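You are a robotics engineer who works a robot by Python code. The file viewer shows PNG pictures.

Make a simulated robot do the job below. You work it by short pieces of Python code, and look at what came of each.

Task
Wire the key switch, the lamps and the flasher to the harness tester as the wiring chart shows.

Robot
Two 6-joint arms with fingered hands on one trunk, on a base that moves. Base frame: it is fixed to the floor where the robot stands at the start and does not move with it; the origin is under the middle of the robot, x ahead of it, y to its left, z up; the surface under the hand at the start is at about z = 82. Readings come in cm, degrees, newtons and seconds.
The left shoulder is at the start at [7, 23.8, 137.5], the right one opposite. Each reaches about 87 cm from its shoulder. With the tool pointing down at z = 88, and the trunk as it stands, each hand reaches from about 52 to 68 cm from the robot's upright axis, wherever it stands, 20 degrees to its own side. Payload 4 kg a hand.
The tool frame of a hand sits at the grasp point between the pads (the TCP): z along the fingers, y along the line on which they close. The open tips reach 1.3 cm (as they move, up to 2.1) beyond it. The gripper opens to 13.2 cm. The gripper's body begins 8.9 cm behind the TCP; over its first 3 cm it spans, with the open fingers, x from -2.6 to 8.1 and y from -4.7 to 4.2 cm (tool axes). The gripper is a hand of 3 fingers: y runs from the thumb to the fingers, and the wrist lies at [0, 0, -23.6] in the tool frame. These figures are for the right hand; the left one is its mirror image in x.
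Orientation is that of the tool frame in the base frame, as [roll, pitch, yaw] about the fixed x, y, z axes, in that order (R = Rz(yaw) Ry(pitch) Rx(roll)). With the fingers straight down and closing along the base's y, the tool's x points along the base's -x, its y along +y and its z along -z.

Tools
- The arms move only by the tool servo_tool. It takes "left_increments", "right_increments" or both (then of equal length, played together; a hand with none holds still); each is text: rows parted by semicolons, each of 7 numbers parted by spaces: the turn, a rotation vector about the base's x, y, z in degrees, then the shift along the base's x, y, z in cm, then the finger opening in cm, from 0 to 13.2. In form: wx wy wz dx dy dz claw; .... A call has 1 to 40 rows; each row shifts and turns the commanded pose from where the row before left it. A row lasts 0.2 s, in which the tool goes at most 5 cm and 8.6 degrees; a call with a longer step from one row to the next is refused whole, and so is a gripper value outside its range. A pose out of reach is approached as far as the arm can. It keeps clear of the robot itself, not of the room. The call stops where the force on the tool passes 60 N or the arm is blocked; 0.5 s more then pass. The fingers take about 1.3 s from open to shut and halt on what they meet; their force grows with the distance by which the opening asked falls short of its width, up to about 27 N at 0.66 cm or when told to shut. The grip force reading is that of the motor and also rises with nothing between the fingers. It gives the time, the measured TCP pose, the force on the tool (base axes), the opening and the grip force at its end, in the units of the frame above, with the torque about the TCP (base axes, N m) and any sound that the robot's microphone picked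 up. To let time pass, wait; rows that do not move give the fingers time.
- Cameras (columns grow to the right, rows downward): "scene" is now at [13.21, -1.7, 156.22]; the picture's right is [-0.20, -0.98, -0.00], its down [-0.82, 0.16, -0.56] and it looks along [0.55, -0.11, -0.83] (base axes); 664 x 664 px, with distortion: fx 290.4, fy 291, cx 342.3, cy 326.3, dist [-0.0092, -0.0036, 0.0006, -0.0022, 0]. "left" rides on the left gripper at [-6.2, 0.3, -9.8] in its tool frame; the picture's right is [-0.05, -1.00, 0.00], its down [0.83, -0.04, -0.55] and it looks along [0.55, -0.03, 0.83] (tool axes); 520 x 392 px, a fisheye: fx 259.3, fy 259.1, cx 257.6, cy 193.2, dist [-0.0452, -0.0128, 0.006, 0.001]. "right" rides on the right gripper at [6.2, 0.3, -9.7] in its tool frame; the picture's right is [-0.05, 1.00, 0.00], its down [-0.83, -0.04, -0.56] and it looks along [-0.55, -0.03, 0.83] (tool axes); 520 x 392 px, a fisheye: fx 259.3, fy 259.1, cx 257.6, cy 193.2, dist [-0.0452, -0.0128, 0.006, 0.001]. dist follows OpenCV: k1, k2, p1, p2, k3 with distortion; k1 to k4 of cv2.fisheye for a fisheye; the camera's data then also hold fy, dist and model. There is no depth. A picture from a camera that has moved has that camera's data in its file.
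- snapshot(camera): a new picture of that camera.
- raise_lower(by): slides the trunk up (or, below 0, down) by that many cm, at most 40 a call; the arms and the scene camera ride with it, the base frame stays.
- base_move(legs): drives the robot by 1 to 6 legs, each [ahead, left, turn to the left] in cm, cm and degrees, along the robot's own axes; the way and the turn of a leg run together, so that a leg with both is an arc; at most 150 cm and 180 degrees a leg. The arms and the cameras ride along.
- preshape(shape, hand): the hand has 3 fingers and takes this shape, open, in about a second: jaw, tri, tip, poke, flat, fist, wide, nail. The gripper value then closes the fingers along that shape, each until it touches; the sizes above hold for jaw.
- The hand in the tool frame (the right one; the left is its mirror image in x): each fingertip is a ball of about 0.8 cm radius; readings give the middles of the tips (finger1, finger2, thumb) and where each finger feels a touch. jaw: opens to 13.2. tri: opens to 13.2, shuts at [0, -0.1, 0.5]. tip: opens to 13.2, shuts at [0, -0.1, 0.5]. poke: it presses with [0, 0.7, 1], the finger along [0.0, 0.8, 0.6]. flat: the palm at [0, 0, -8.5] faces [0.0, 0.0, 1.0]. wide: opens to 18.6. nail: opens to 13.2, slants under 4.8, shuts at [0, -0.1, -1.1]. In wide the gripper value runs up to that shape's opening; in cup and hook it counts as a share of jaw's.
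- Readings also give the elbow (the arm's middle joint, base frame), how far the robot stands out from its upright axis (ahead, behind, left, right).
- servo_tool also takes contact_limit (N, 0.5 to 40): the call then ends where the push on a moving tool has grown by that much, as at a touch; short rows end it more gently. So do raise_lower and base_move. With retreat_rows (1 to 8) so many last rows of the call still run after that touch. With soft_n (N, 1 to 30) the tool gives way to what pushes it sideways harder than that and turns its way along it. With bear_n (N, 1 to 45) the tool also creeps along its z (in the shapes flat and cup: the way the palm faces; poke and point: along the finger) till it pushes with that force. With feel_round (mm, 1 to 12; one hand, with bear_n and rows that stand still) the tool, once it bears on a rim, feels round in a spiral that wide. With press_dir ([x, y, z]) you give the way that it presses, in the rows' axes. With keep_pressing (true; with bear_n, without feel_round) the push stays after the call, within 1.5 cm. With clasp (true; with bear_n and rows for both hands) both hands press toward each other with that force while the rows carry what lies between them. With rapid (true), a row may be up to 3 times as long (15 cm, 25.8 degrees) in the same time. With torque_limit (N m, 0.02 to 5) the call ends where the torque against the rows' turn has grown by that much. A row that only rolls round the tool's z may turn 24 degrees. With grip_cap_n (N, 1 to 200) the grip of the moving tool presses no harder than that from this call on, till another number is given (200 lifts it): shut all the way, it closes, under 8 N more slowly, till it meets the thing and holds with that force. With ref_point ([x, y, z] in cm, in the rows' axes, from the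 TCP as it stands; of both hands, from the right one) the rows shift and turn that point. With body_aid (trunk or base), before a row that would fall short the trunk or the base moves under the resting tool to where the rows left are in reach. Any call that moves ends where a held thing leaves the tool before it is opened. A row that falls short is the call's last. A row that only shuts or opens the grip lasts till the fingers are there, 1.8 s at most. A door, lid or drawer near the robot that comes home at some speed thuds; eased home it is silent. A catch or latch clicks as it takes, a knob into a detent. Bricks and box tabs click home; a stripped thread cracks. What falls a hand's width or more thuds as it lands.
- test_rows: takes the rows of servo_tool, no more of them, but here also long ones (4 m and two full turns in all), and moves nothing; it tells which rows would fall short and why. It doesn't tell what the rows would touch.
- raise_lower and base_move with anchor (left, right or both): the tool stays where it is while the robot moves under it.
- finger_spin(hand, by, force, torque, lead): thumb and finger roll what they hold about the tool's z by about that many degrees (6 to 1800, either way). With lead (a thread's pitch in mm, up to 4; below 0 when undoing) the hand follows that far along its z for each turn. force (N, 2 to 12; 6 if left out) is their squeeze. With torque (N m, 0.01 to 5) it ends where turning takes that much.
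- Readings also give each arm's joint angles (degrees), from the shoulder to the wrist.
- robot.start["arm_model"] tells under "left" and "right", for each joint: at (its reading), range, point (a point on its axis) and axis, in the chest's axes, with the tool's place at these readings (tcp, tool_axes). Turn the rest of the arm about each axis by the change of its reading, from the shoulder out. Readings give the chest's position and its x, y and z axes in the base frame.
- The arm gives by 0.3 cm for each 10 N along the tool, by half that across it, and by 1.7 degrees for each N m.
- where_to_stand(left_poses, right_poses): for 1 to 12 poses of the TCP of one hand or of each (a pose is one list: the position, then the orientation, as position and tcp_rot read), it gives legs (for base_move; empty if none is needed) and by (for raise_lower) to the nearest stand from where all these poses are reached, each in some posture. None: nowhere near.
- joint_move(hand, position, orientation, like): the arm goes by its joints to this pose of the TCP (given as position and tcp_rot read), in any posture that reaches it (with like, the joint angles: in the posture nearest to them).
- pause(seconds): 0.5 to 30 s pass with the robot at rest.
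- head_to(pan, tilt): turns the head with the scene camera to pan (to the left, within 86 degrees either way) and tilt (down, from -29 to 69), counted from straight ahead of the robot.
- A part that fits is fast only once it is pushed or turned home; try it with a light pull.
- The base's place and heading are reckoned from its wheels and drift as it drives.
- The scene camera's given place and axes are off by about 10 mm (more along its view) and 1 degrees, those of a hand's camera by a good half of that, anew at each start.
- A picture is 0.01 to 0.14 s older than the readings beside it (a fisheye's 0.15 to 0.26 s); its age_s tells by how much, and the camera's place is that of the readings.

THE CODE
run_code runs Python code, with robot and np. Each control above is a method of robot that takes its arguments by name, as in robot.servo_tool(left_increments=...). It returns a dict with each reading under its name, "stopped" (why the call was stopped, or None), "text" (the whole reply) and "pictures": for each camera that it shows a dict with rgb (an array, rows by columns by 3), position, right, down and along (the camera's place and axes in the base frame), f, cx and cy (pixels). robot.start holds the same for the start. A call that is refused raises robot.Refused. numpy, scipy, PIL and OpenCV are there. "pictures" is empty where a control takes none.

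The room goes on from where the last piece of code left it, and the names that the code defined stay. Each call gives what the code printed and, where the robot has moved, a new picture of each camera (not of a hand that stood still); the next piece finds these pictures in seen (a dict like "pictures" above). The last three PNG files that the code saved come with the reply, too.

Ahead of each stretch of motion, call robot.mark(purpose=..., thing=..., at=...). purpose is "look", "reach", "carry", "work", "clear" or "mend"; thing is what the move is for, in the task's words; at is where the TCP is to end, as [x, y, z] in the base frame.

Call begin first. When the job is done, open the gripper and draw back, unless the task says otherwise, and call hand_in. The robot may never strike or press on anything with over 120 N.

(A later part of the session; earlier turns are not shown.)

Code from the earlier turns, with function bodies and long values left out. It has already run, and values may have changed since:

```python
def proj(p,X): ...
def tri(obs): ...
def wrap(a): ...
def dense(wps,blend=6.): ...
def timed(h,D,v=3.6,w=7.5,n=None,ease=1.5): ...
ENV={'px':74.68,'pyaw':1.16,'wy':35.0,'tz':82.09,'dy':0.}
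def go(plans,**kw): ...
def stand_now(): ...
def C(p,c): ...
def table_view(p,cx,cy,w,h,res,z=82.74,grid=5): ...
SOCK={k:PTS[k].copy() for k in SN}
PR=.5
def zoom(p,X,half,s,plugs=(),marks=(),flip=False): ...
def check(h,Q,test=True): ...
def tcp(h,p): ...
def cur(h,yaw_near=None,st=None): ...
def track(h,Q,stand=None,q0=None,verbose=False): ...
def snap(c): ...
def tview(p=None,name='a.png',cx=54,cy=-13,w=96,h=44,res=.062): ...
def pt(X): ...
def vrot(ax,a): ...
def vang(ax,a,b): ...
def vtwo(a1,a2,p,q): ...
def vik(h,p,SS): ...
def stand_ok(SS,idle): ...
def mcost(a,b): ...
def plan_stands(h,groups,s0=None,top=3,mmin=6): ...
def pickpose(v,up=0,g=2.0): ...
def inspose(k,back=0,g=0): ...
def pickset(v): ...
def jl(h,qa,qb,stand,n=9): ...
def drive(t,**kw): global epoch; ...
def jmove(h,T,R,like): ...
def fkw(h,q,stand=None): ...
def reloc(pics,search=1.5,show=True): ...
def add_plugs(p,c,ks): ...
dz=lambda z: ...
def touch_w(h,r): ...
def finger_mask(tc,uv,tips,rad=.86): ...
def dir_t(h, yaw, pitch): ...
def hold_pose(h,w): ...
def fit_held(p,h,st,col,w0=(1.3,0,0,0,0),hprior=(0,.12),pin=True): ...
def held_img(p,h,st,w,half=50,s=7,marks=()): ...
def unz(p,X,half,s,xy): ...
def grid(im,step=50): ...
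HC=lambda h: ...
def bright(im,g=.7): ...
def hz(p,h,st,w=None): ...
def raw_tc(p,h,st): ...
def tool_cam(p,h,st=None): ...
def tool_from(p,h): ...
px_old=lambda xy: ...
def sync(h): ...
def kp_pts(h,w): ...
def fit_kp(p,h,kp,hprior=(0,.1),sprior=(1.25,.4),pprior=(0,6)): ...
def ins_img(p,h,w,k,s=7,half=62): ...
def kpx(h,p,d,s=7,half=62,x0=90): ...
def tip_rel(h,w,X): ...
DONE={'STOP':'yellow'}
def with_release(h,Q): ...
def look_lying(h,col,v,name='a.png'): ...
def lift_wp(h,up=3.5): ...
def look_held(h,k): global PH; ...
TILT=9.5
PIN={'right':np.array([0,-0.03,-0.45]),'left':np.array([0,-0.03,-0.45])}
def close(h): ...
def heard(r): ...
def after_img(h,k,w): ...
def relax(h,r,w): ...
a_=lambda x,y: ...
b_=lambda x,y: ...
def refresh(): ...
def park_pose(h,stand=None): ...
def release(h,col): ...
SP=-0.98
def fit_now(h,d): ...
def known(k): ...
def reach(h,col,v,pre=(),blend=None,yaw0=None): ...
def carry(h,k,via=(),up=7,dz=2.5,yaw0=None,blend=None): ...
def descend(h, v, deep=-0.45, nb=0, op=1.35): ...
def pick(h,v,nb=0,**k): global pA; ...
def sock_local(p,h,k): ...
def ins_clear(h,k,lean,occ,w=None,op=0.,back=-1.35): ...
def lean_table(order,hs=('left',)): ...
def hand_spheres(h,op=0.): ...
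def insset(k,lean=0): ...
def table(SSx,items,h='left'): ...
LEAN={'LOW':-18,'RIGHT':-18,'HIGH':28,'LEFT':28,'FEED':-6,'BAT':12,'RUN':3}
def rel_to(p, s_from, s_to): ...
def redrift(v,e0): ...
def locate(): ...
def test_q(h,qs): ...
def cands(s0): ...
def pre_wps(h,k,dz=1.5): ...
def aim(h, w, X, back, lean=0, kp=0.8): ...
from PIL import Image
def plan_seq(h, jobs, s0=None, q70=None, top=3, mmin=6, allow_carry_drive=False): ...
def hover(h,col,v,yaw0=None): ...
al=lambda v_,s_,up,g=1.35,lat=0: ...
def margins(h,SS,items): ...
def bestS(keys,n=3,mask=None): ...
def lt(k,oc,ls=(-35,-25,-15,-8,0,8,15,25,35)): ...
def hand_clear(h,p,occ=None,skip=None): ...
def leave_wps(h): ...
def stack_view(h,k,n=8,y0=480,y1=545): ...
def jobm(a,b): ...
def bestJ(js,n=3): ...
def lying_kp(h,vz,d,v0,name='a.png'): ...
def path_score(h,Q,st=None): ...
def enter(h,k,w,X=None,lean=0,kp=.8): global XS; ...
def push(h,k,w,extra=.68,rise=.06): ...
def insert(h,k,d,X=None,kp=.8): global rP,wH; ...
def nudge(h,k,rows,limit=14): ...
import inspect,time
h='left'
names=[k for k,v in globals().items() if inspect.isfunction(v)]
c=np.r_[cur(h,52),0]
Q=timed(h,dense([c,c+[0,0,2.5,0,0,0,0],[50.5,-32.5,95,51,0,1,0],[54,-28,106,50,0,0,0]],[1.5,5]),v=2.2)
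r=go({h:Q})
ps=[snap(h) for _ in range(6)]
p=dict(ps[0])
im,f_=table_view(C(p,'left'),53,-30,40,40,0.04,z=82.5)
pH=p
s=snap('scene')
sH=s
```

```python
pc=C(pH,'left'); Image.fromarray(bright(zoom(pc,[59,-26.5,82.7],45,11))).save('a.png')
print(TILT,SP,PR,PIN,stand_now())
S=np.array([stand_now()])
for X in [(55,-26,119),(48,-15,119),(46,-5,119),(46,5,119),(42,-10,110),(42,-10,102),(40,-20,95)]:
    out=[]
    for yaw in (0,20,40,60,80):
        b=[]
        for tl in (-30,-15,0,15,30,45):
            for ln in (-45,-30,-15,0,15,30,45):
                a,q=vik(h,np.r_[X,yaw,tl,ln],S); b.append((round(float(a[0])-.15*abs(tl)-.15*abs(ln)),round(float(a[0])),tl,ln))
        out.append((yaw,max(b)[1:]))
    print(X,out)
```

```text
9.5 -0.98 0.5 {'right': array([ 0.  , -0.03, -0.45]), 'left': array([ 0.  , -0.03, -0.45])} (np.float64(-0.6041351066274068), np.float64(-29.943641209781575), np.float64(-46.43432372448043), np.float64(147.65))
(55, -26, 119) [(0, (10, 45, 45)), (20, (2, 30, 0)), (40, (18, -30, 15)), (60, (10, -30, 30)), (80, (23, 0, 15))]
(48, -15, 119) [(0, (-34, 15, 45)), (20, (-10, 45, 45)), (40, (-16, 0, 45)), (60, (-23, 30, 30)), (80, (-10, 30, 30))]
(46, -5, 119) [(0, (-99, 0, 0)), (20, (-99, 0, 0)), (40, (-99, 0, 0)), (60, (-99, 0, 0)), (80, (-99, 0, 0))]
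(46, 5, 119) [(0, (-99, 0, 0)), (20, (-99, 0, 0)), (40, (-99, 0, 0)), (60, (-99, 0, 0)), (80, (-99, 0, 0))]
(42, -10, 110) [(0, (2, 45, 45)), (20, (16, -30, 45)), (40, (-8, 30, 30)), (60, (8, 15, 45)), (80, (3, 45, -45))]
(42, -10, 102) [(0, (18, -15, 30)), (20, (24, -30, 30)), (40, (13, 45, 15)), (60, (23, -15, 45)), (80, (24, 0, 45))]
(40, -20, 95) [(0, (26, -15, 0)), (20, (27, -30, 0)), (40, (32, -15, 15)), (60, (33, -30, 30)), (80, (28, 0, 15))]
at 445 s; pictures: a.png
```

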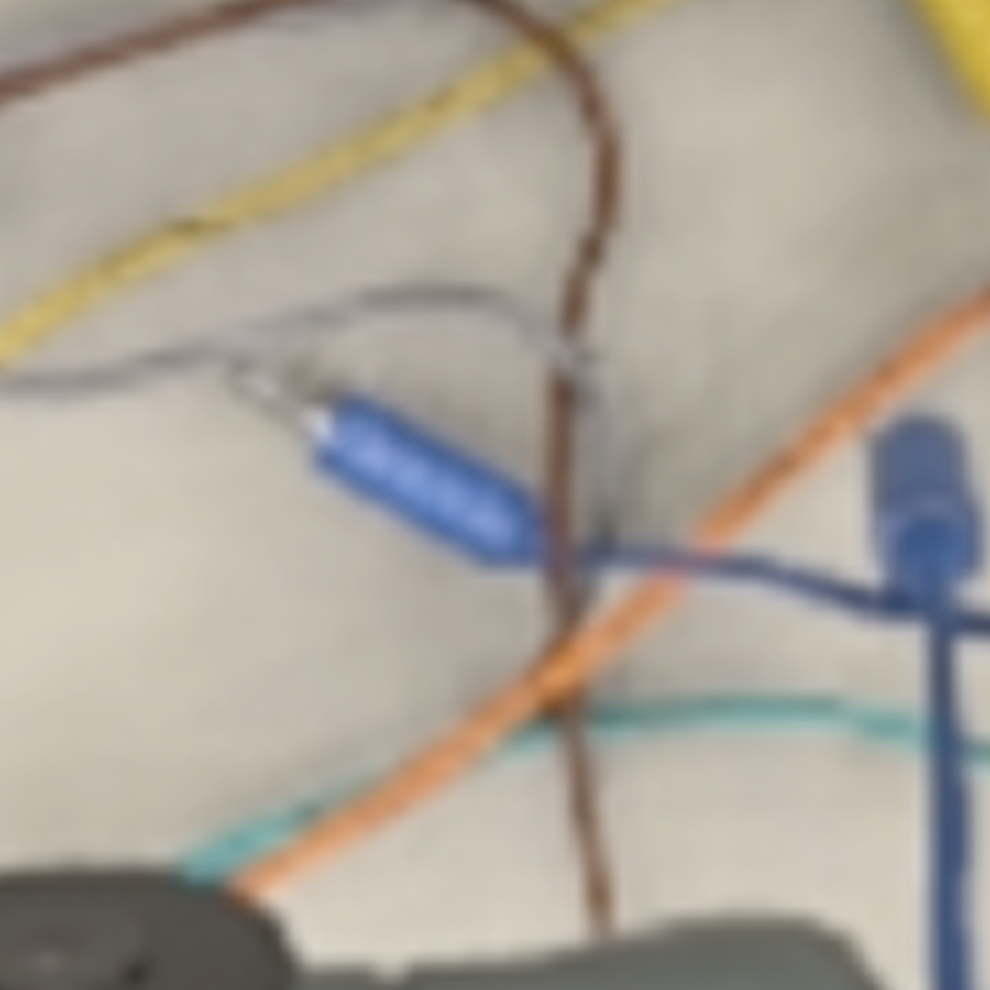

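```python
LEAN['3']=12;LEAN['4']=12;LEAN['5']=12
for k in ['3','4','5','HIGH']:
    print(k,[(L,np.round(ins_clear(h,k,L,list(DONE)+{'4':['3'],'5':['3','4']}.get(k,[]),op=.6)[0][0],2),ins_clear(h,k,L,list(DONE)+{'4':['3'],'5':['3','4']}.get(k,[]),op=.6)[0][1]) for L in (-10,0,6,12,18,24,30,36)])
s0=np.array(stand_now())
G=np.array([[x,y,t,z] for x in np.arange(-12,16.1,2) for y in np.arange(-44,0.1,2) for t in np.arange(-70,10.1,5) for z in (147.65,)])
G=G[stand_ok(G,'right')]; print(len(G))
items=['3','4','5','HIGH',('A',np.array([42,-8,75.])),('B',np.array([46,10,75.])),('yel',np.array([51.3,-28,87.])),('grey',np.array([40.9,-36.4,73.]))]
M=margins(h,G,items); allk=list(M); SS=G
bestS(allk,5); print(); bestS(['3','HIGH','A','B'],5); print(); bestS(['4','5','yel','grey'],3)
print(margins(h,s0[None],items))
```

```text
3 [(-10, np.float64(-0.61), '2'), (0, np.float64(-0.03), '2'), (6, np.float64(0.35), '2'), (12, np.float64(0.74), '2'), (18, np.float64(1.14), '2'), (24, np.float64(1.54), '2'), (30, np.float64(1.92), '2'), (36, np.float64(2.26), '2')]
4 [(-10, np.float64(-0.61), '3'), (0, np.float64(-0.03), '3'), (6, np.float64(0.35), '3'), (12, np.float64(0.74), '3'), (18, np.float64(1.14), '3'), (24, np.float64(1.54), '3'), (30, np.float64(1.92), '3'), (36, np.float64(2.26), '3')]
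5 [(-10, np.float64(-0.61), '4'), (0, np.float64(-0.03), '4'), (6, np.float64(0.35), '4'), (12, np.float64(0.74), '4'), (18, np.float64(1.14), '4'), (24, np.float64(1.24), 'LEFT'), (30, np.float64(0.61), 'LEFT'), (36, np.float64(0.06), 'LEFT')]
HIGH [(-10, np.float64(-0.67), 'lamp'), (0, np.float64(-0.45), 'lamp'), (6, np.float64(-0.28), 'lamp'), (12, np.float64(-0.01), 'lamp'), (18, np.float64(0.27), 'lamp'), (24, np.float64(0.64), 'lamp'), (30, np.float64(1.06), 'lamp'), (36, np.float64(1.04), 'lamp')]
4240
[-4.0, -4.0, -60.0, 147.65] min 7 {'3': 22, '4': 16, '5': 7, 'HIGH': 22, 'A': 25, 'B': 9, 'yel': 9, 'grey': 7}
[-6.0, -16.0, -50.0, 147.65] min 6 {'3': 18, '4': 14, '5': 8, 'HIGH': 10, 'A': 32, 'B': 6, 'yel': 19, 'grey': 6}
[-2.0, -4.0, -60.0, 147.65] min 6 {'3': 27, '4': 22, '5': 15, 'HIGH': 13, 'A': 24, 'B': 8, 'yel': 14, 'grey': 5}
[-4.0, -10.0, -55.0, 147.65] min 6 {'3': 24, '4': 19, '5': 13, 'HIGH': 22, 'A': 27, 'B': 5, 'yel': 18, 'grey': 5}
[-4.0, -6.0, -60.0, 147.65] min 4 {'3': 24, '4': 19, '5': 12, 'HIGH': 15, 'A': 27, 'B': 4, 'yel': 15, 'grey': 10}

[4.0, -26.0, -25.0, 147.65] min 23 {'3': 22, '4': 22, '5': 22, 'HIGH': 22, 'A': 26, 'B': 27, 'yel': -4, 'grey': -35}
[0.0, -14.0, -40.0, 147.65] min 23 {'3': 22, '4': 21, '5': 14, 'HIGH': 25, 'A': 23, 'B': 24, 'yel': 6, 'grey': -18}
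[2.0, -22.0, -30.0, 147.65] min 23 {'3': 23, '4': 22, '5': 19, 'HIGH': 22, 'A': 25, 'B': 26, 'yel': 0, 'grey': -29}
[6.0, -28.0, -20.0, 147.65] min 22 {'3': 22, '4': 21, '5': 17, 'HIGH': 23, 'A': 23, 'B': 30, 'yel': -11, 'grey': -42}
[0.0, -16.0, -35.0, 147.65] min 22 {'3': 22, '4': 17, '5': 10, 'HIGH': 22, 'A': 22, 'B': 30, 'yel': 1, 'grey': -23}

[-6.0, -30.0, -55.0, 147.65] min 21 {'3': 20, '4': 22, '5': 22, 'HIGH': -99, 'A': 0, 'B': -16, 'yel': 30, 'grey': 20}
[-6.0, -26.0, -60.0, 147.65] min 21 {'3': -99, '4': 24, '5': 23, 'HIGH': -99, 'A': -1, 'B': -19, 'yel': 31, 'grey': 20}
[-4.0, -30.0, -55.0, 147.65] min 21 {'3': -99, '4': 27, '5': 27, 'HIGH': -99, 'A': -1, 'B': -18, 'yel': 30, 'grey': 20}
{'3': array([32.45]), '4': array([32.61]), '5': array([31.79]), 'HIGH': array([10.85]), 'A': array([11.95]), 'B': array([-17.97]), 'yel': array([22.28]), 'grey': array([9.88])}
at 445 s; pictures: none, as the robot has not moved
```

```python
pc=C(pH,'left'); sc_=C(sH,'scene')
print('cam',pc['position'])
# A: tail and tip
X,e=tri([(pc,(558/2-.25,243/2-.25)),(sc_,(280+300/8-.44,270+578/8-.44))]); print('A tail',X,e)
Mi=margins(h,G,['3','HIGH']); G2=G[(Mi['3']>14)&(Mi['HIGH']>14)]; m0=np.minimum(Mi['3'],Mi['HIGH'])[(Mi['3']>14)&(Mi['HIGH']>14)]; print(len(G2))
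res_=[]
for (xb,yb,xe,ye) in [(46,8,38,-22),(44,12,40,-20),(46,4,37,-26),(42,8,42,-24),(44,-20,40,12),(45,-14,39,17),(46,-8,38,22),(40,-22,44,10)]:
    b=np.array([xb,yb]);e_=np.array([xe,ye]); d=(e_-b)/np.linalg.norm(e_-b); ph=np.degrees(np.arctan2(d[1],d[0])); a=b+19*d
    py=wrap(ph+180)
    mp=np.min([vik(h,p,G2)[0] for v_ in (np.r_[b+1.5*d,py],np.r_[a+1.5*d,py]) for p in pickset(v_)],0)
    for yw in (ph+90,ph-90,ph+60,ph-60,ph+120,ph-120):
        yw=wrap(yw)
        mb=np.max([vik(h,np.r_[b,118,yw,tl,ln],G2)[0]-.1*abs(tl)-.05*abs(ln) for tl in(-20,0,20) for ln in(-30,-15,0,15,30)],0)
        ma=np.max([vik(h,np.r_[a,101,yw,tl,ln],G2)[0]-.1*abs(tl)-.05*abs(ln) for tl in(-20,0,20) for ln in(-20,0,20)],0)
        me=vik(h,np.r_[e_,84.5,yw,0,0],G2)[0]
        m=np.min([m0,mp,mb,ma,me],0); sc2=m-2*mcost(s0,G2); i=np.argmax(sc2)
        res_.append((round(sc2[i],1),round(m[i]),(xb,yb,xe,ye),round(yw),G2[i].tolist(),[int(x[i]) for x in (m0,mp,mb,ma,me)]))
for r_ in sorted(res_,reverse=True)[:16]: print(r_)
```

```text
cam [ 50.29 -33.   114.53]
A tail [ 53.28 -25.46  90.55] [array([0., 0.]), array([0., 0.])]
600
(np.float64(13.0), 16, (40, -22, 44, 10), -7, [-4.0, -12.0, -45.0, 147.65], [17, 25, 15, 25, 23])
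(np.float64(12.8), 16, (44, -20, 40, 12), 7, [-2.0, -16.0, -35.0, 147.65], [16, 25, 16, 22, 23])
(np.float64(12.1), 15, (44, -20, 40, 12), 157, [-4.0, -10.0, -45.0, 147.65], [15, 22, 15, 25, 18])
(np.float64(12.1), 15, (44, -20, 40, 12), -23, [-4.0, -10.0, -45.0, 147.65], [15, 22, 15, 25, 18])
(np.float64(12.0), 15, (40, -22, 44, 10), 143, [-4.0, -6.0, -50.0, 147.65], [15, 26, 15, 25, 24])
(np.float64(12.0), 15, (40, -22, 44, 10), -37, [-4.0, -6.0, -50.0, 147.65], [15, 26, 15, 25, 24])
(np.float64(11.7), 15, (40, -22, 44, 10), 173, [-4.0, -14.0, -45.0, 147.65], [16, 21, 14, 25, 21])
(np.float64(11.6), 15, (44, -20, 40, 12), -173, [-2.0, -20.0, -35.0, 147.65], [14, 20, 15, 21, 19])
(np.float64(11.2), 15, (45, -14, 39, 17), 11, [2.0, -26.0, -25.0, 147.65], [16, 14, 14, 18, 19])
(np.float64(10.6), 15, (46, -8, 38, 22), 15, [4.0, -24.0, -20.0, 147.65], [19, 14, 15, 18, 21])
(np.float64(10.6), 14, (45, -14, 39, 17), -169, [0.0, -18.0, -30.0, 147.65], [18, 19, 14, 21, 19])
(np.float64(9.2), 14, (46, -8, 38, 22), 165, [4.0, -22.0, -15.0, 147.65], [14, 13, 14, 16, 30])
(np.float64(9.2), 14, (46, -8, 38, 22), -15, [4.0, -22.0, -15.0, 147.65], [14, 13, 14, 16, 30])
(np.float64(9.2), 14, (46, -8, 38, 22), -165, [4.0, -22.0, -15.0, 147.65], [14, 13, 17, 19, 30])
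(np.float64(9.1), 12, (45, -14, 39, 17), 41, [-2.0, -18.0, -35.0, 147.65], [15, 12, 12, 28, 15])
(np.float64(8.4), 12, (44, -20, 40, 12), 37, [-4.0, -10.0, -45.0, 147.65], [15, 22, 11, 15, 18])
at 445 s; pictures: none, as the robot has not moved
```

```python
c=np.r_[cur(h,50),0]
items=['3','4','5','HIGH',('A',np.array([44.6,-.5,-90.])),('B',np.array([39,-18.5,-90.])),('yel',np.array([51.3,-28,87.])),('grey',np.array([40.9,-36.4,73.]))]
GG=np.array([[x,y,t,147.65] for x in np.arange(-8,4.1,1) for y in np.arange(-24,-5.9,1) for t in np.arange(-55,-24,2.5)]); GG=GG[stand_ok(GG,'right')]
M=margins(h,GG,items)
def bestm(X,yaws,tls=(-20,-10,0,10,20),lns=(-30,-20,-10,0,10,20,30),S=GG):
    o=[(yw,tl,ln) for yw in yaws for tl in tls for ln in lns]; m=np.array([vik(h,np.r_[X,a],S)[0]-.1*abs(a[1])-.05*abs(a[2]) for a in o]); return m.max(0),np.array(o)[m.argmax(0)]
M['now']=vik(h,c,GG)[0]
M['up'],o1=bestm([56,-22,121],(10,25,40)); M['P0'],o2=bestm([43,-21,120],(-10,0,10,20)); M['P1'],o3=bestm([42,-3,102],(-10,0,10)); M['P2']=vik(h,np.r_[42,12,84.5,0,0,0],GG)[0]
SS=GG; allk=list(M); ks=['3','HIGH','A','B','now','up','P0','P1','P2']
m=np.min([M[k] for k in ks],0)
for i in np.argsort(-m)[:6]: print(GG[i],'%.0f'%m[i],{k:int(M[k][i]) for k in allk},o1[i],o2[i],o3[i])
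m=np.min([M[k] for k in ks+['4','yel']],0);print()
for i in np.argsort(-m)[:6]: print(GG[i],'%.0f'%m[i],{k:int(M[k][i]) for k in allk},o1[i],o2[i],o3[i])
```

```text
[ -7.   -12.   -55.   147.65] 6 {'3': 16, '4': 11, '5': 1, 'HIGH': 10, 'A': 6, 'B': 36, 'yel': 15, 'grey': 12, 'now': 6, 'up': 31, 'P0': 20, 'P1': 25, 'P2': 7} [ 25 -20 -10] [ 10 -20   0] [  0 -20  20]
[ -8.   -10.   -55.   147.65] 6 {'3': 10, '4': 1, '5': -99, 'HIGH': 6, 'A': 12, 'B': 39, 'yel': 7, 'grey': 12, 'now': 6, 'up': 34, 'P0': 25, 'P1': 25, 'P2': 10} [ 40 -20 -10] [  0 -20 -10] [ 10 -10  20]
[ -8.   -11.   -55.   147.65] 6 {'3': 11, '4': 4, '5': -99, 'HIGH': 6, 'A': 10, 'B': 38, 'yel': 10, 'grey': 12, 'now': 6, 'up': 36, 'P0': 24, 'P1': 27, 'P2': 9} [ 40 -10 -10] [ 20 -20   0] [  0 -10  20]
[ -8.    -9.   -55.   147.65] 6 {'3': 8, '4': -1, '5': -99, 'HIGH': 7, 'A': 14, 'B': 39, 'yel': 3, 'grey': 9, 'now': 6, 'up': 37, 'P0': 18, 'P1': 29, 'P2': 11} [ 10 -10 -20] [  0 -10 -10] [-10 -20  10]
[ -8.    -8.   -55.   147.65] 6 {'3': 7, '4': -99, '5': -99, 'HIGH': 7, 'A': 17, 'B': 40, 'yel': -2, 'grey': 5, 'now': 6, 'up': 43, 'P0': 27, 'P1': 29, 'P2': 13} [ 10 -20 -30] [-10 -20 -20] [  0 -20  10]
[ -7.   -11.   -55.   147.65] 6 {'3': 15, '4': 9, '5': -2, 'HIGH': 11, 'A': 8, 'B': 37, 'yel': 13, 'grey': 11, 'now': 6, 'up': 37, 'P0': 22, 'P1': 28, 'P2': 8} [ 10 -20 -20] [ 20 -20   0] [ 10 -20  20]

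[ -7.   -12.   -55.   147.65] 6 {'3': 16, '4': 11, '5': 1, 'HIGH': 10, 'A': 6, 'B': 36, 'yel': 15, 'grey': 12, 'now': 6, 'up': 31, 'P0': 20, 'P1': 25, 'P2': 7} [ 25 -20 -10] [ 10 -20   0] [  0 -20  20]
[ -7.   -11.   -55.   147.65] 6 {'3': 15, '4': 9, '5': -2, 'HIGH': 11, 'A': 8, 'B': 37, 'yel': 13, 'grey': 11, 'now': 6, 'up': 37, 'P0': 22, 'P1': 28, 'P2': 8} [ 10 -20 -20] [ 20 -20   0] [ 10 -20  20]
[ -7.   -14.   -52.5  147.65] 6 {'3': 15, '4': 10, '5': 1, 'HIGH': 8, 'A': 8, 'B': 36, 'yel': 16, 'grey': 10, 'now': 5, 'up': 35, 'P0': 23, 'P1': 25, 'P2': 8} [ 10 -20 -20] [-10 -20 -10] [ 10 -20  20]
[ -7.   -15.   -52.5  147.65] 6 {'3': 16, '4': 12, '5': 4, 'HIGH': 7, 'A': 5, 'B': 36, 'yel': 18, 'grey': 11, 'now': 6, 'up': 31, 'P0': 16, 'P1': 25, 'P2': 7} [ 25 -20 -10] [  0 -10   0] [  0 -20  20]
[ -7.   -10.   -55.   147.65] 6 {'3': 14, '4': 8, '5': -99, 'HIGH': 11, 'A': 11, 'B': 37, 'yel': 10, 'grey': 10, 'now': 5, 'up': 29, 'P0': 23, 'P1': 26, 'P2': 9} [ 40 -10 -10] [  0 -20 -10] [ 10 -10  20]
[ -8.   -12.   -55.   147.65] 5 {'3': 12, '4': 6, '5': -99, 'HIGH': 5, 'A': 7, 'B': 37, 'yel': 12, 'grey': 13, 'now': 7, 'up': 35, 'P0': 18, 'P1': 24, 'P2': 8} [ 25 -10 -10] [ 10 -10   0] [ 10 -20  20]
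at 445 s; pictures: none, as the robot has not moved
```

```python
ks=['3','HIGH','A','B','P0','P1','P2']; m=np.min([M[k] for k in ks],0)
for i in np.argsort(-m)[:8]: print(GG[i],'%.0f'%m[i],{k:int(M[k][i]) for k in allk},o2[i],o3[i])
for S2 in ([-3,-14,-40,147.65],[-2,-16,-35,147.65],[-4,-12,-45,147.65]):
    S2=np.array(S2,float); SL=np.array([s0+(S2-s0)*t for t in np.linspace(0,1,6)]); o=[]
    for X in ([57,-25,121],[58,-28,121],[56,-24,120],[59,-25,121]):
      for yw in range(0,91,10):
        for tl in range(-40,41,10):
            for ln in range(-30,41,10):
                a=vik(h,np.r_[X,yw,tl,ln],SL)[0]; o.append((round(a.min()-.1*abs(tl)-.05*abs(ln),1),round(a.min()),X,yw,tl,ln))
    print(S2,sorted(o,reverse=True)[:6])
```

```text
[ -3.   -14.   -42.5  147.65] 19 {'3': 19, '4': 14, '5': 5, 'HIGH': 18, 'A': 25, 'B': 29, 'yel': 13, 'grey': -10, 'now': 0, 'up': 30, 'P0': 19, 'P1': 27, 'P2': 18} [-10 -20 -30] [  0 -20   0]
[ -3.   -11.   -45.   147.65] 18 {'3': 19, '4': 13, '5': 3, 'HIGH': 20, 'A': 25, 'B': 26, 'yel': 9, 'grey': -9, 'now': 1, 'up': 30, 'P0': 18, 'P1': 26, 'P2': 18} [-10 -20 -30] [  0 -20   0]
[ -2.   -16.   -40.   147.65] 18 {'3': 22, '4': 17, '5': 10, 'HIGH': 19, 'A': 25, 'B': 28, 'yel': 12, 'grey': -14, 'now': 0, 'up': 29, 'P0': 17, 'P1': 26, 'P2': 18} [-10 -20 -30] [  0 -20   0]
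[ -2.   -17.   -40.   147.65] 18 {'3': 22, '4': 18, '5': 12, 'HIGH': 19, 'A': 23, 'B': 30, 'yel': 13, 'grey': -13, 'now': 0, 'up': 28, 'P0': 17, 'P1': 26, 'P2': 17} [-10 -20 -30] [  0 -20   0]
[ -3.   -15.   -42.5  147.65] 17 {'3': 20, '4': 16, '5': 8, 'HIGH': 18, 'A': 23, 'B': 31, 'yel': 15, 'grey': -9, 'now': 0, 'up': 30, 'P0': 19, 'P1': 27, 'P2': 17} [-10 -20 -30] [  0 -20   0]
[ -4.   -12.   -45.   147.65] 17 {'3': 17, '4': 11, '5': -1, 'HIGH': 17, 'A': 25, 'B': 30, 'yel': 9, 'grey': -6, 'now': 1, 'up': 32, 'P0': 21, 'P1': 28, 'P2': 18} [-10 -20 -30] [  0 -20   0]
[ -3.    -9.   -47.5  147.65] 17 {'3': 20, '4': 13, '5': 2, 'HIGH': 22, 'A': 24, 'B': 26, 'yel': 7, 'grey': -7, 'now': 1, 'up': 29, 'P0': 19, 'P1': 25, 'P2': 17} [-10 -20 -30] [  0 -20   0]
[ -1.   -21.   -35.   147.65] 17 {'3': 23, '4': 19, '5': 14, 'HIGH': 17, 'A': 18, 'B': 25, 'yel': 9, 'grey': -18, 'now': -1, 'up': 28, 'P0': 17, 'P1': 27, 'P2': 20} [-10 -20 -30] [  0 -20   0]
[ -3.   -14.   -40.   147.65] [(np.float64(-7.1), -1, [58, -28, 121], 80, -40, 40), (np.float64(-8.9), -5, [58, -28, 121], 40, 30, -20), (np.float64(-9.4), -5, [59, -25, 121], 30, 40, -10), (np.float64(-9.7), -5, [59, -25, 121], 60, 30, -30), (np.float64(-10.1), -5, [58, -28, 121], 70, -40, 30), (np.float64(-10.5), -6, [59, -25, 121], 20, 40, 0)]
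[ -2.   -16.   -35.   147.65] [(np.float64(-9.8), -4, [58, -28, 121], 80, -40, 40), (np.float64(-12.5), -7, [58, -28, 121], 70, -40, 30), (np.float64(-13.6), -9, [58, -28, 121], 60, -40, 20), (np.float64(-15.3), -12, [59, -25, 121], 80, 20, -30), (np.float64(-15.4), -12, [58, -28, 121], 60, 20, -20), (np.float64(-15.9), -12, [58, -28, 121], 30, 30, -10)]
[ -4.   -12.   -45.   147.65] [(np.float64(-4.3), 2, [58, -28, 121], 80, -40, 40), (np.float64(-5.4), -1, [58, -28, 121], 20, 40, -10), (np.float64(-5.6), -1, [58, -28, 121], 50, 30, -30), (np.float64(-5.8), 0, [59, -25, 121], 50, 40, -30), (np.float64(-6.7), -3, [58, -28, 121], 10, 40, 0), (np.float64(-7.3), -3, [58, -28, 121], 0, 40, 10)]
at 445 s; pictures: none, as the robot has not moved
```

```python
S2=np.array([-2.3,-17,-41.5,147.65]); SL=np.array([s0+(S2-s0)*t for t in np.linspace(0,1,8)])
a,q=vik(h,c,SL); print(np.round(a,1)); print(np.round(q).astype(int))
print({k:int(v[0]) for k,v in margins(h,S2[None],items).items()},stand_ok(SL,'right'))
rng=np.random.default_rng(0); best_=None
def mk(o): return [c,np.r_[55,-24,114,o[0:3],0],np.r_[55,-22.5,121.5,o[3:6],0],np.r_[43.5,-21,121,o[6:9],0]]
def scr(o):
    D=dense(mk(o),[4,4])[12::5]; m=min(vik(h,p,S2[None])[0][0] for p in D)
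    W=np.array(mk(o))[:,3:6]; return min(m,16)-.04*np.abs(np.diff(W,axis=0)).sum()-.05*abs(o[6]),m
o=np.array([35,-12,-8,20,-20,-15,0,-20,-20.]); b=scr(o)
for it in range(300):
    o_=o+rng.normal(size=9)*4*(rng.random(9)<.4); o_[[1,4,7]]=np.clip(o_[[1,4,7]],-25,25); s_=scr(o_)
    if s_[0]>b[0]: o,b=o_,s_
print(np.round(o),b); oL=o
Q=timed(h,dense(mk(o),[4,4]),v=2.2); print(track(h,Q,stand=tuple(S2),q0=q[-1],verbose=True))
```

```text
[23.  14.1  8.   3.9  1.3 -0.2 -0.7 -0.6]
[[ -14   57    0  118   54  -92   30]
 [  -7   46    0  116   47 -101   25]
 [  -2   38    0  113   40 -107   20]
 [   3   31    0  111   33 -111   16]
 [   7   24    0  108   26 -114   12]
 [  10   19    0  105   20 -115    8]
 [  14   14    0  102   15 -116    5]
 [  17   10    0   98   10 -116    3]]
{'3': 23, '4': 19, '5': 13, 'HIGH': 19, 'A': 20, 'B': 31, 'yel': 16, 'grey': -10} [ True  True  True  True  True  True  True  True]
[ 21. -25. -46.   6. -25. -32.  -1. -25. -30.] (np.float64(10.437412637349471), np.float64(16.001910196398185))
0 [ 53.7 -28.1 105.7  50.3   0.3   0.2   0. ] [  17    9    0   97    9 -115    3] 0 16.4 fin/chart
1 [ 53.8 -27.9 106.   49.1  -0.7  -1.7   0. ] [  16   11    0  100   12 -114    3] 1 16.5 fin/chart
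2 [ 53.9 -27.4 107.   45.6  -3.8  -7.3   0. ] [  12   16    0  105   22 -109    3] 6 16.6 fin/chart
3 [ 54.1 -26.9 108.   42.1  -6.8 -12.7   0. ] [   9   23    0  109   32 -103    3] 12 16.6 fin/chart
4 [ 54.2 -26.4 109.   38.7  -9.8 -18.1   0. ] [  5  30   0 112  43 -95   3] 20 16.7 fin/chart
5 [ 54.4 -26.  110.   35.3 -12.7 -23.4   0. ] [  1  39   0 113  53 -85   0] 30 16.7 fin/chart
6 [ 54.5 -25.5 110.9  32.  -15.6 -28.6   0. ] [ -3  47   0 112  64 -75  -4] 32 16.1 wrist/chart
7 [ 54.7 -25.1 111.8  28.7 -18.4 -33.8   0. ] [ -6  54   0 111  76 -65 -12] 33 14.9 wrist/chart
8 [ 54.8 -24.6 112.8  25.5 -21.2 -38.9   0. ] [ -9  59   0 108  89 -58 -24] 36 13.6 wrist/chart
9 [ 54.9 -24.1 114.   21.5 -23.9 -43.    0. ] [ -9  62   0 105 101 -58 -36] 39 11.7 wrist/chart
10 [ 55.  -23.6 116.1  16.7 -25.  -41.7   0. ] [ -4  62   0 102 103 -67 -39] 42 9.7 wrist/chart
11 [ 55.  -23.1 118.3  12.4 -25.  -37.6   0. ] [  3  60   0 101 101 -79 -36] 36 8.3 wrist/chart
12 [ 54.7 -22.7 120.3   7.9 -25.  -33.7   0. ] [ 10  57   0 100  98 -90 -34] 25 7.4 wrist/chart
13 [ 52.8 -22.2 121.3   4.8 -25.  -31.5   0. ] [ 10  58   0 103  98 -93 -32] 22 8.7 wrist/chart
14 [ 50.7 -21.9 121.3   3.3 -25.  -30.9   0. ] [  6  61   0 108 101 -90 -31] 25 10.5 wrist/chart
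15 [ 48.5 -21.7 121.2   2.1 -25.  -30.6   0. ] [  2  66   0 112 104 -86 -31] 29 12.4 wrist/chart
16 [ 46.4 -21.4 121.1   0.9 -25.  -30.3   0. ] [ -3  71   0 116 107 -80 -31] 28 13.4 elbow/wall
17 [ 44.2 -21.1 121.   -0.3 -25.  -30.    0. ] [ -9  79   0 120 111 -72 -32] 24 12.2 elbow/wall
18 [ 43.5 -21.  121.   -0.7 -25.  -29.9   0. ] [-12  83   0 122 114 -67 -34] 22 12.0 elbow/wall
{'margin': 1.2, 'clear': (7.4, 'wrist/chart'), 'jump': 13, 'q': [-12, 83, 0, 122, 114, -67, -34], 'n': 18}
at 445 s; pictures: none, as the robot has not moved
```

```python
robot.mark(purpose='mend',thing='blue lead',at=[51.6,-10.5,105.3])
r=drive(S2); print(r[h+'_position'],r[h+'_force'],heard(r))
p=locate(); print(ENV,{k:np.round(SOCK[k],2) for k in ['3','4','5','HIGH']})
ps=[snap(h) for _ in range(5)]; p=dict(ps[0]); p['rgb']=np.mean([q['rgb'].astype(np.float32) for q in ps],0).astype(np.uint8); pH=p
Image.fromarray(bright(p['rgb'])).resize((1040,784),Image.BICUBIC).save('a.png')
tview(name='b.png')
```

```text
drive None [ -2.1  -17.06 -41.57 147.85] [-1.81, -17.73, -41.6]
[51.8, -10.5, 105.14] [-0.3, -0.5, 0.2] []
reloc n 7 drift [ 0.05 -0.36  0.08] change [ 0.26  0.58 -0.11] rms 1.5
{'px': np.float64(74.14763686722823), 'pyaw': np.float64(1.1936615158559292), 'wy': np.float64(36.848421627801045), 'tz': np.float64(81.98189565127572), 'dy': np.float64(0.24842162780104005)} {'3': array([ 74.37, -10.63,  94.88]), '4': array([ 74.46, -15.22,  94.88]), '5': array([ 74.56, -19.8 ,  94.88]), 'HIGH': array([73.88, 12.69, 93.37])}
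at 448 s; pictures: scene, right, left, a.png, b.png
```

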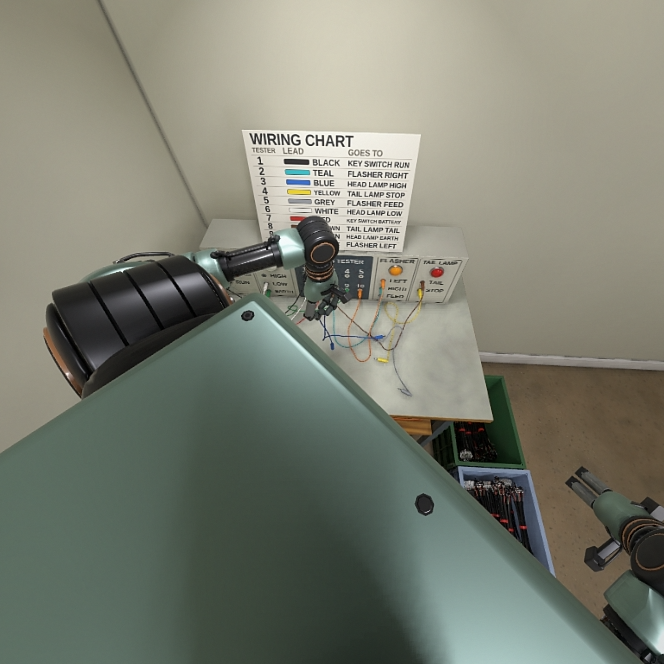

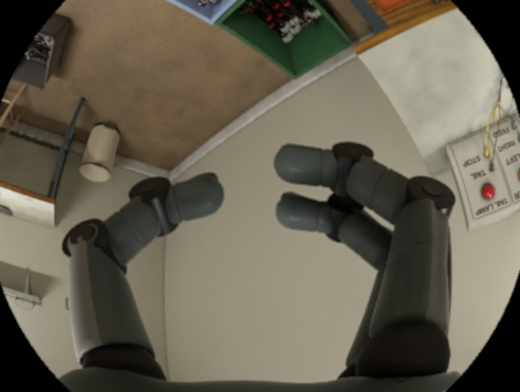

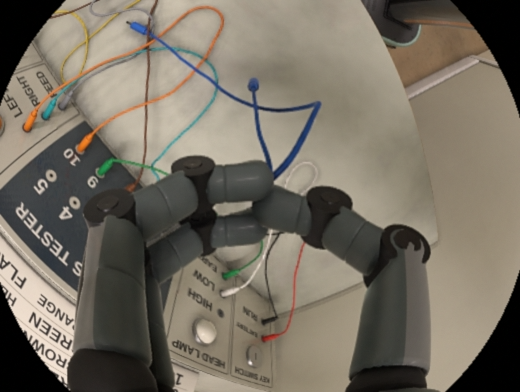

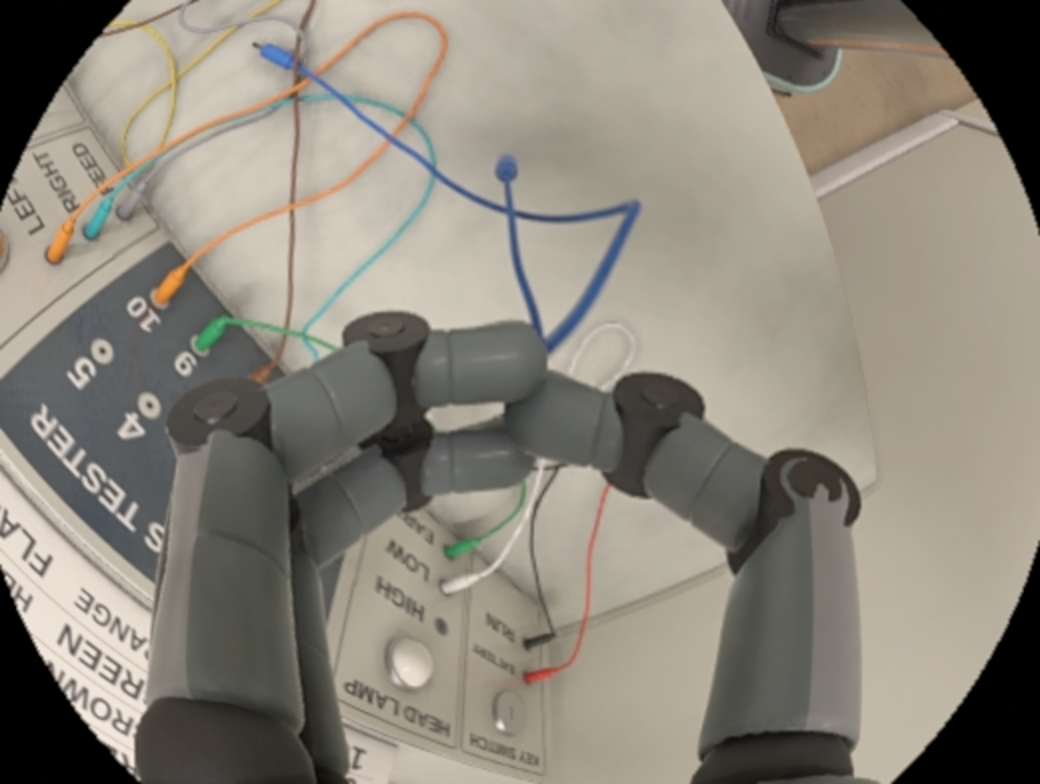

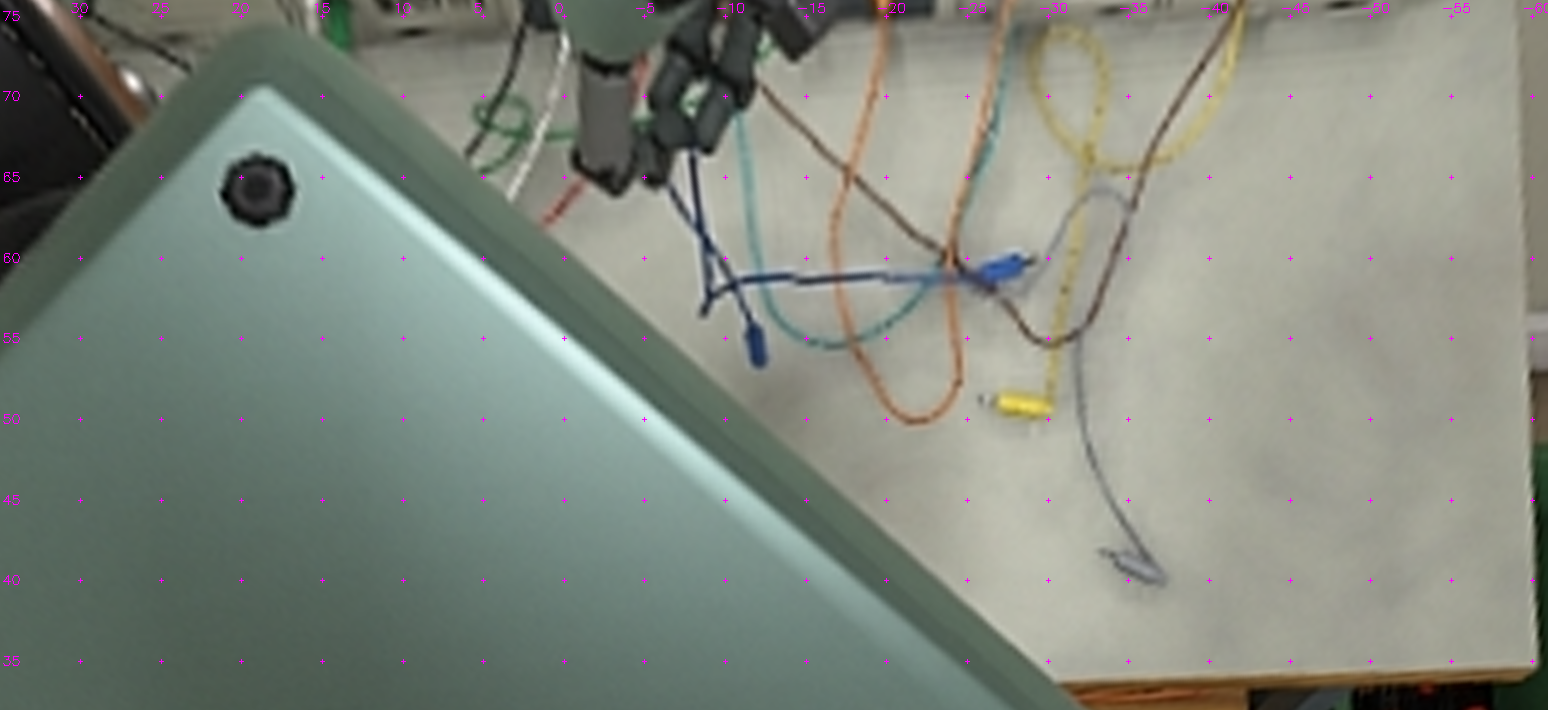

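```python
im,f_=table_view(C(pH,'left'),52,0,70,44,0.05,z=82.3); Image.fromarray(bright(im)).save('a.png')
S2=np.array(stand_now()); c=np.r_[cur(h,50),0]; print(c)
def mk(o): return [c,np.r_[53.5,-18,114,o[0:3],0],np.r_[54,-21.5,121.5,o[3:6],0],np.r_[44.5,-21,121,o[6:9],0]]
def scr(o):
    D=dense(mk(o),[5,4])[4::4]; m=min(vik(h,p,S2[None])[0][0] for p in D)
    W=np.array(mk(o))[:,3:6]; return min(m,14)-.04*np.abs(np.diff(W,axis=0)).sum()-.05*abs(o[6]),m
o=np.array([30,-15,-15,15,-20,-25,0,-22,-25.]); b=scr(o)
for it in range(300):
    o_=o+rng.normal(size=9)*4*(rng.random(9)<.4); o_[[1,4,7]]=np.clip(o_[[1,4,7]],-25,25); s_=scr(o_)
    if s_[0]>b[0]: o,b=o_,s_
print(np.round(o),b); oL=o
Q=timed(h,dense(mk(o),[5,4]),v=2.2); print(track(h,Q,verbose=True)); print(check(h,Q))
```

```text
[ 51.78 -10.49 105.59  55.1    0.2    0.2    0.  ]
[ 26.  -8. -12.  25. -13. -17.  -0. -13. -16.] (np.float64(10.537129145272429), np.float64(14.697201055641699))
0 [ 51.8 -10.5 105.6  55.1   0.2   0.2   0. ] [-14  55   0 117  53 -93  28] 22 13.4 elbow/wall
1 [ 51.9 -10.9 106.1  53.4  -0.3  -0.5   0. ] [-13  56   0 117  54 -92  27] 23 13.4 elbow/wall
2 [ 52.2 -12.3 107.6  48.2  -1.9  -2.7   0. ] [-12  58   0 118  56 -90  23] 25 13.3 elbow/wall
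3 [ 52.5 -13.6 109.1  43.   -3.4  -4.8   0. ] [-11  59   0 119  60 -89  19] 25 13.3 elbow/wall
4 [ 52.8 -15.  110.6  37.8  -4.9  -7.    0. ] [ -9  60   0 119  63 -88  14] 25 13.5 elbow/wall
5 [ 53.1 -16.3 112.1  32.7  -6.5  -9.1   0. ] [ -7  61   0 119  66 -88   9] 25 14.0 elbow/wall
6 [ 53.4 -17.5 113.7  28.9  -7.9 -11.1   0. ] [ -4  61   0 118  69 -89   5] 26 14.5 elbow/wall
7 [ 53.6 -18.6 115.5  26.6  -9.1 -12.7   0. ] [ -1  61   0 118  72 -90   3] 25 15.1 elbow/wall
8 [ 53.7 -19.5 117.3  25.5 -10.3 -14.1   0. ] [  2  61   0 118  74 -91   2] 24 15.0 wrist/chart
9 [ 53.8 -20.4 119.1  25.  -11.3 -15.4   0. ] [  5  60   0 118  76 -92   2] 23 15.0 wrist/chart
10 [ 53.2 -21.2 120.8  22.7 -12.4 -16.6   0. ] [  8  60   0 118  79 -94   1] 21 15.4 wrist/chart
11 [ 51.3 -21.4 121.4  17.6 -12.8 -16.9   0. ] [  7  61   0 120  81 -94  -1] 21 16.5 elbow/wall
12 [ 49.2 -21.2 121.2  12.3 -12.9 -16.8   0. ] [  6  61   0 123  83 -95  -4] 20 16.2 elbow/wall
13 [ 47.2 -21.1 121.1   7.  -13.  -16.6   0. ] [  5  61   0 125  84 -96  -7] 19 16.2 elbow/wall
14 [ 45.2 -21.  121.    1.7 -13.1 -16.4   0. ] [  5  59   0 128  84 -99  -9] 16 16.4 elbow/wall
15 [ 44.5 -21.  121.   -0.  -13.2 -16.4   0. ] [   5   58    0  129   84 -100  -10] 15 16.6 elbow/wall
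{'margin': 15.4, 'clear': (13.3, 'elbow/wall'), 'jump': 5, 'q': [5, 58, 0, 129, 84, -100, -10], 'n': 15}
left {'margin': 15.4, 'clear': (13.3, 'elbow/wall'), 'jump': 5, 'q': [5, 58, 0, 129, 84, -100, -10], 'n': 15}
True
at 448 s; pictures: scene, a.png
```

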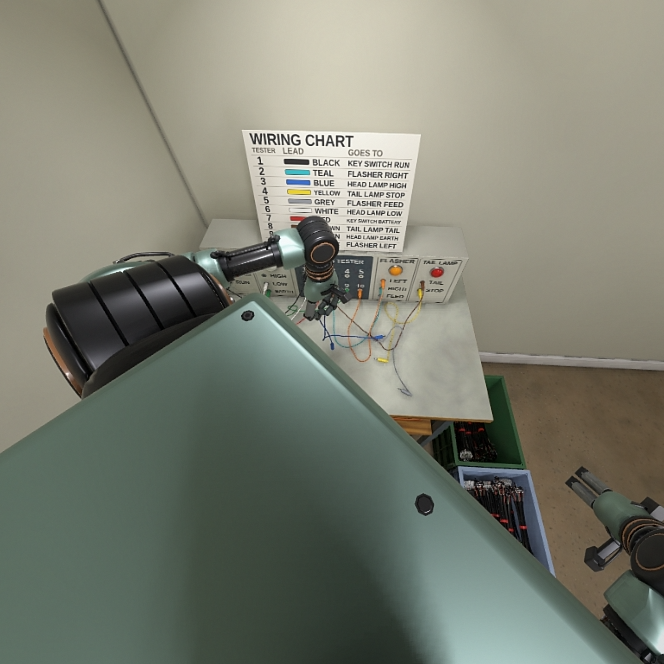

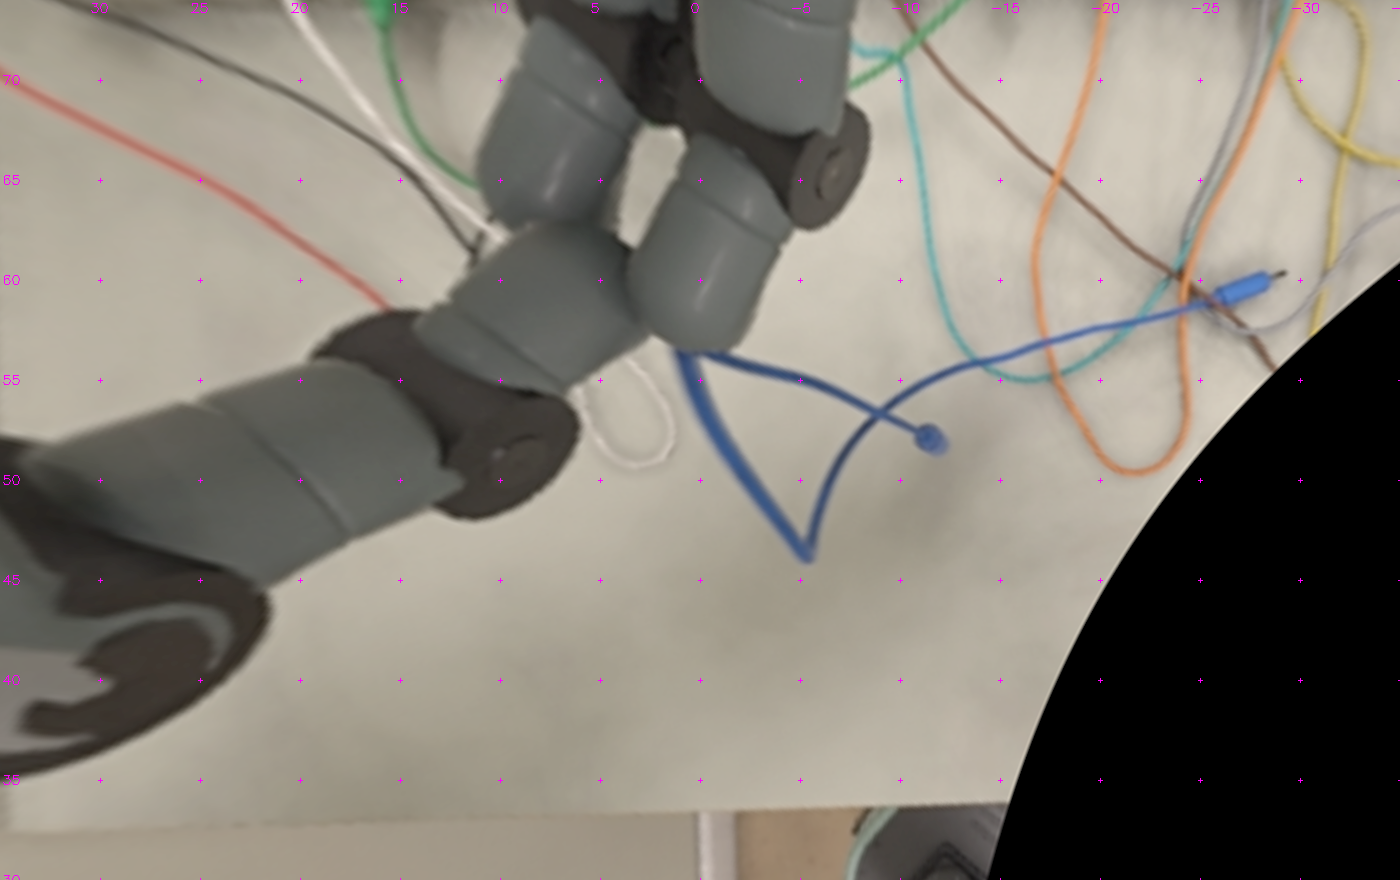

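```python
pc=C(pH,'left'); sH=snap('scene'); sc_=C(sH,'scene')
for nm,a_,b_ in [('A tail',[52.3,-11.1,82.3],[55.7,-11.7,82.38]),('cross',[53.3,-9,82.3],[58.5,-10.3,82.38]),('kink',[46.2,-5.3,82.3],[56.7,-8.6,82.38]),('B tail',[59,-25.6,82.3],[59,-25.6,82.38])]:
    print(nm,tri([(pc,proj(pc,a_)),(sc_,proj(sc_,b_))]))
ps=[snap('scene') for _ in range(6)]; im=np.mean([q['rgb'].astype(np.float32) for q in ps],0).astype(np.uint8)
Image.fromarray(bright(im[290:380,300:400])).resize((1000,900),Image.BICUBIC).save('a.png')
Image.fromarray(bright(pH['rgb'][60:200,200:340])).resize((980,980),Image.BICUBIC).save('b.png')
```

```text
A tail (array([ 51.42, -12.35,  90.15]), [array([-0.3, -0.7]), array([-0.2, -0.1])])
cross (array([ 51.61, -11.56,  94.14]), [array([-0.1, -0.3]), array([-0.1, -0. ])])
kink (array([ 47.48, -10.71,  98.7 ]), [array([-0. , -0.1]), array([-0., -0.])])
B tail (array([ 58.98, -25.59,  82.38]), [array([-0.1, -0. ]), array([-0.,  0.])])
at 448 s; pictures: a.png, b.png
```

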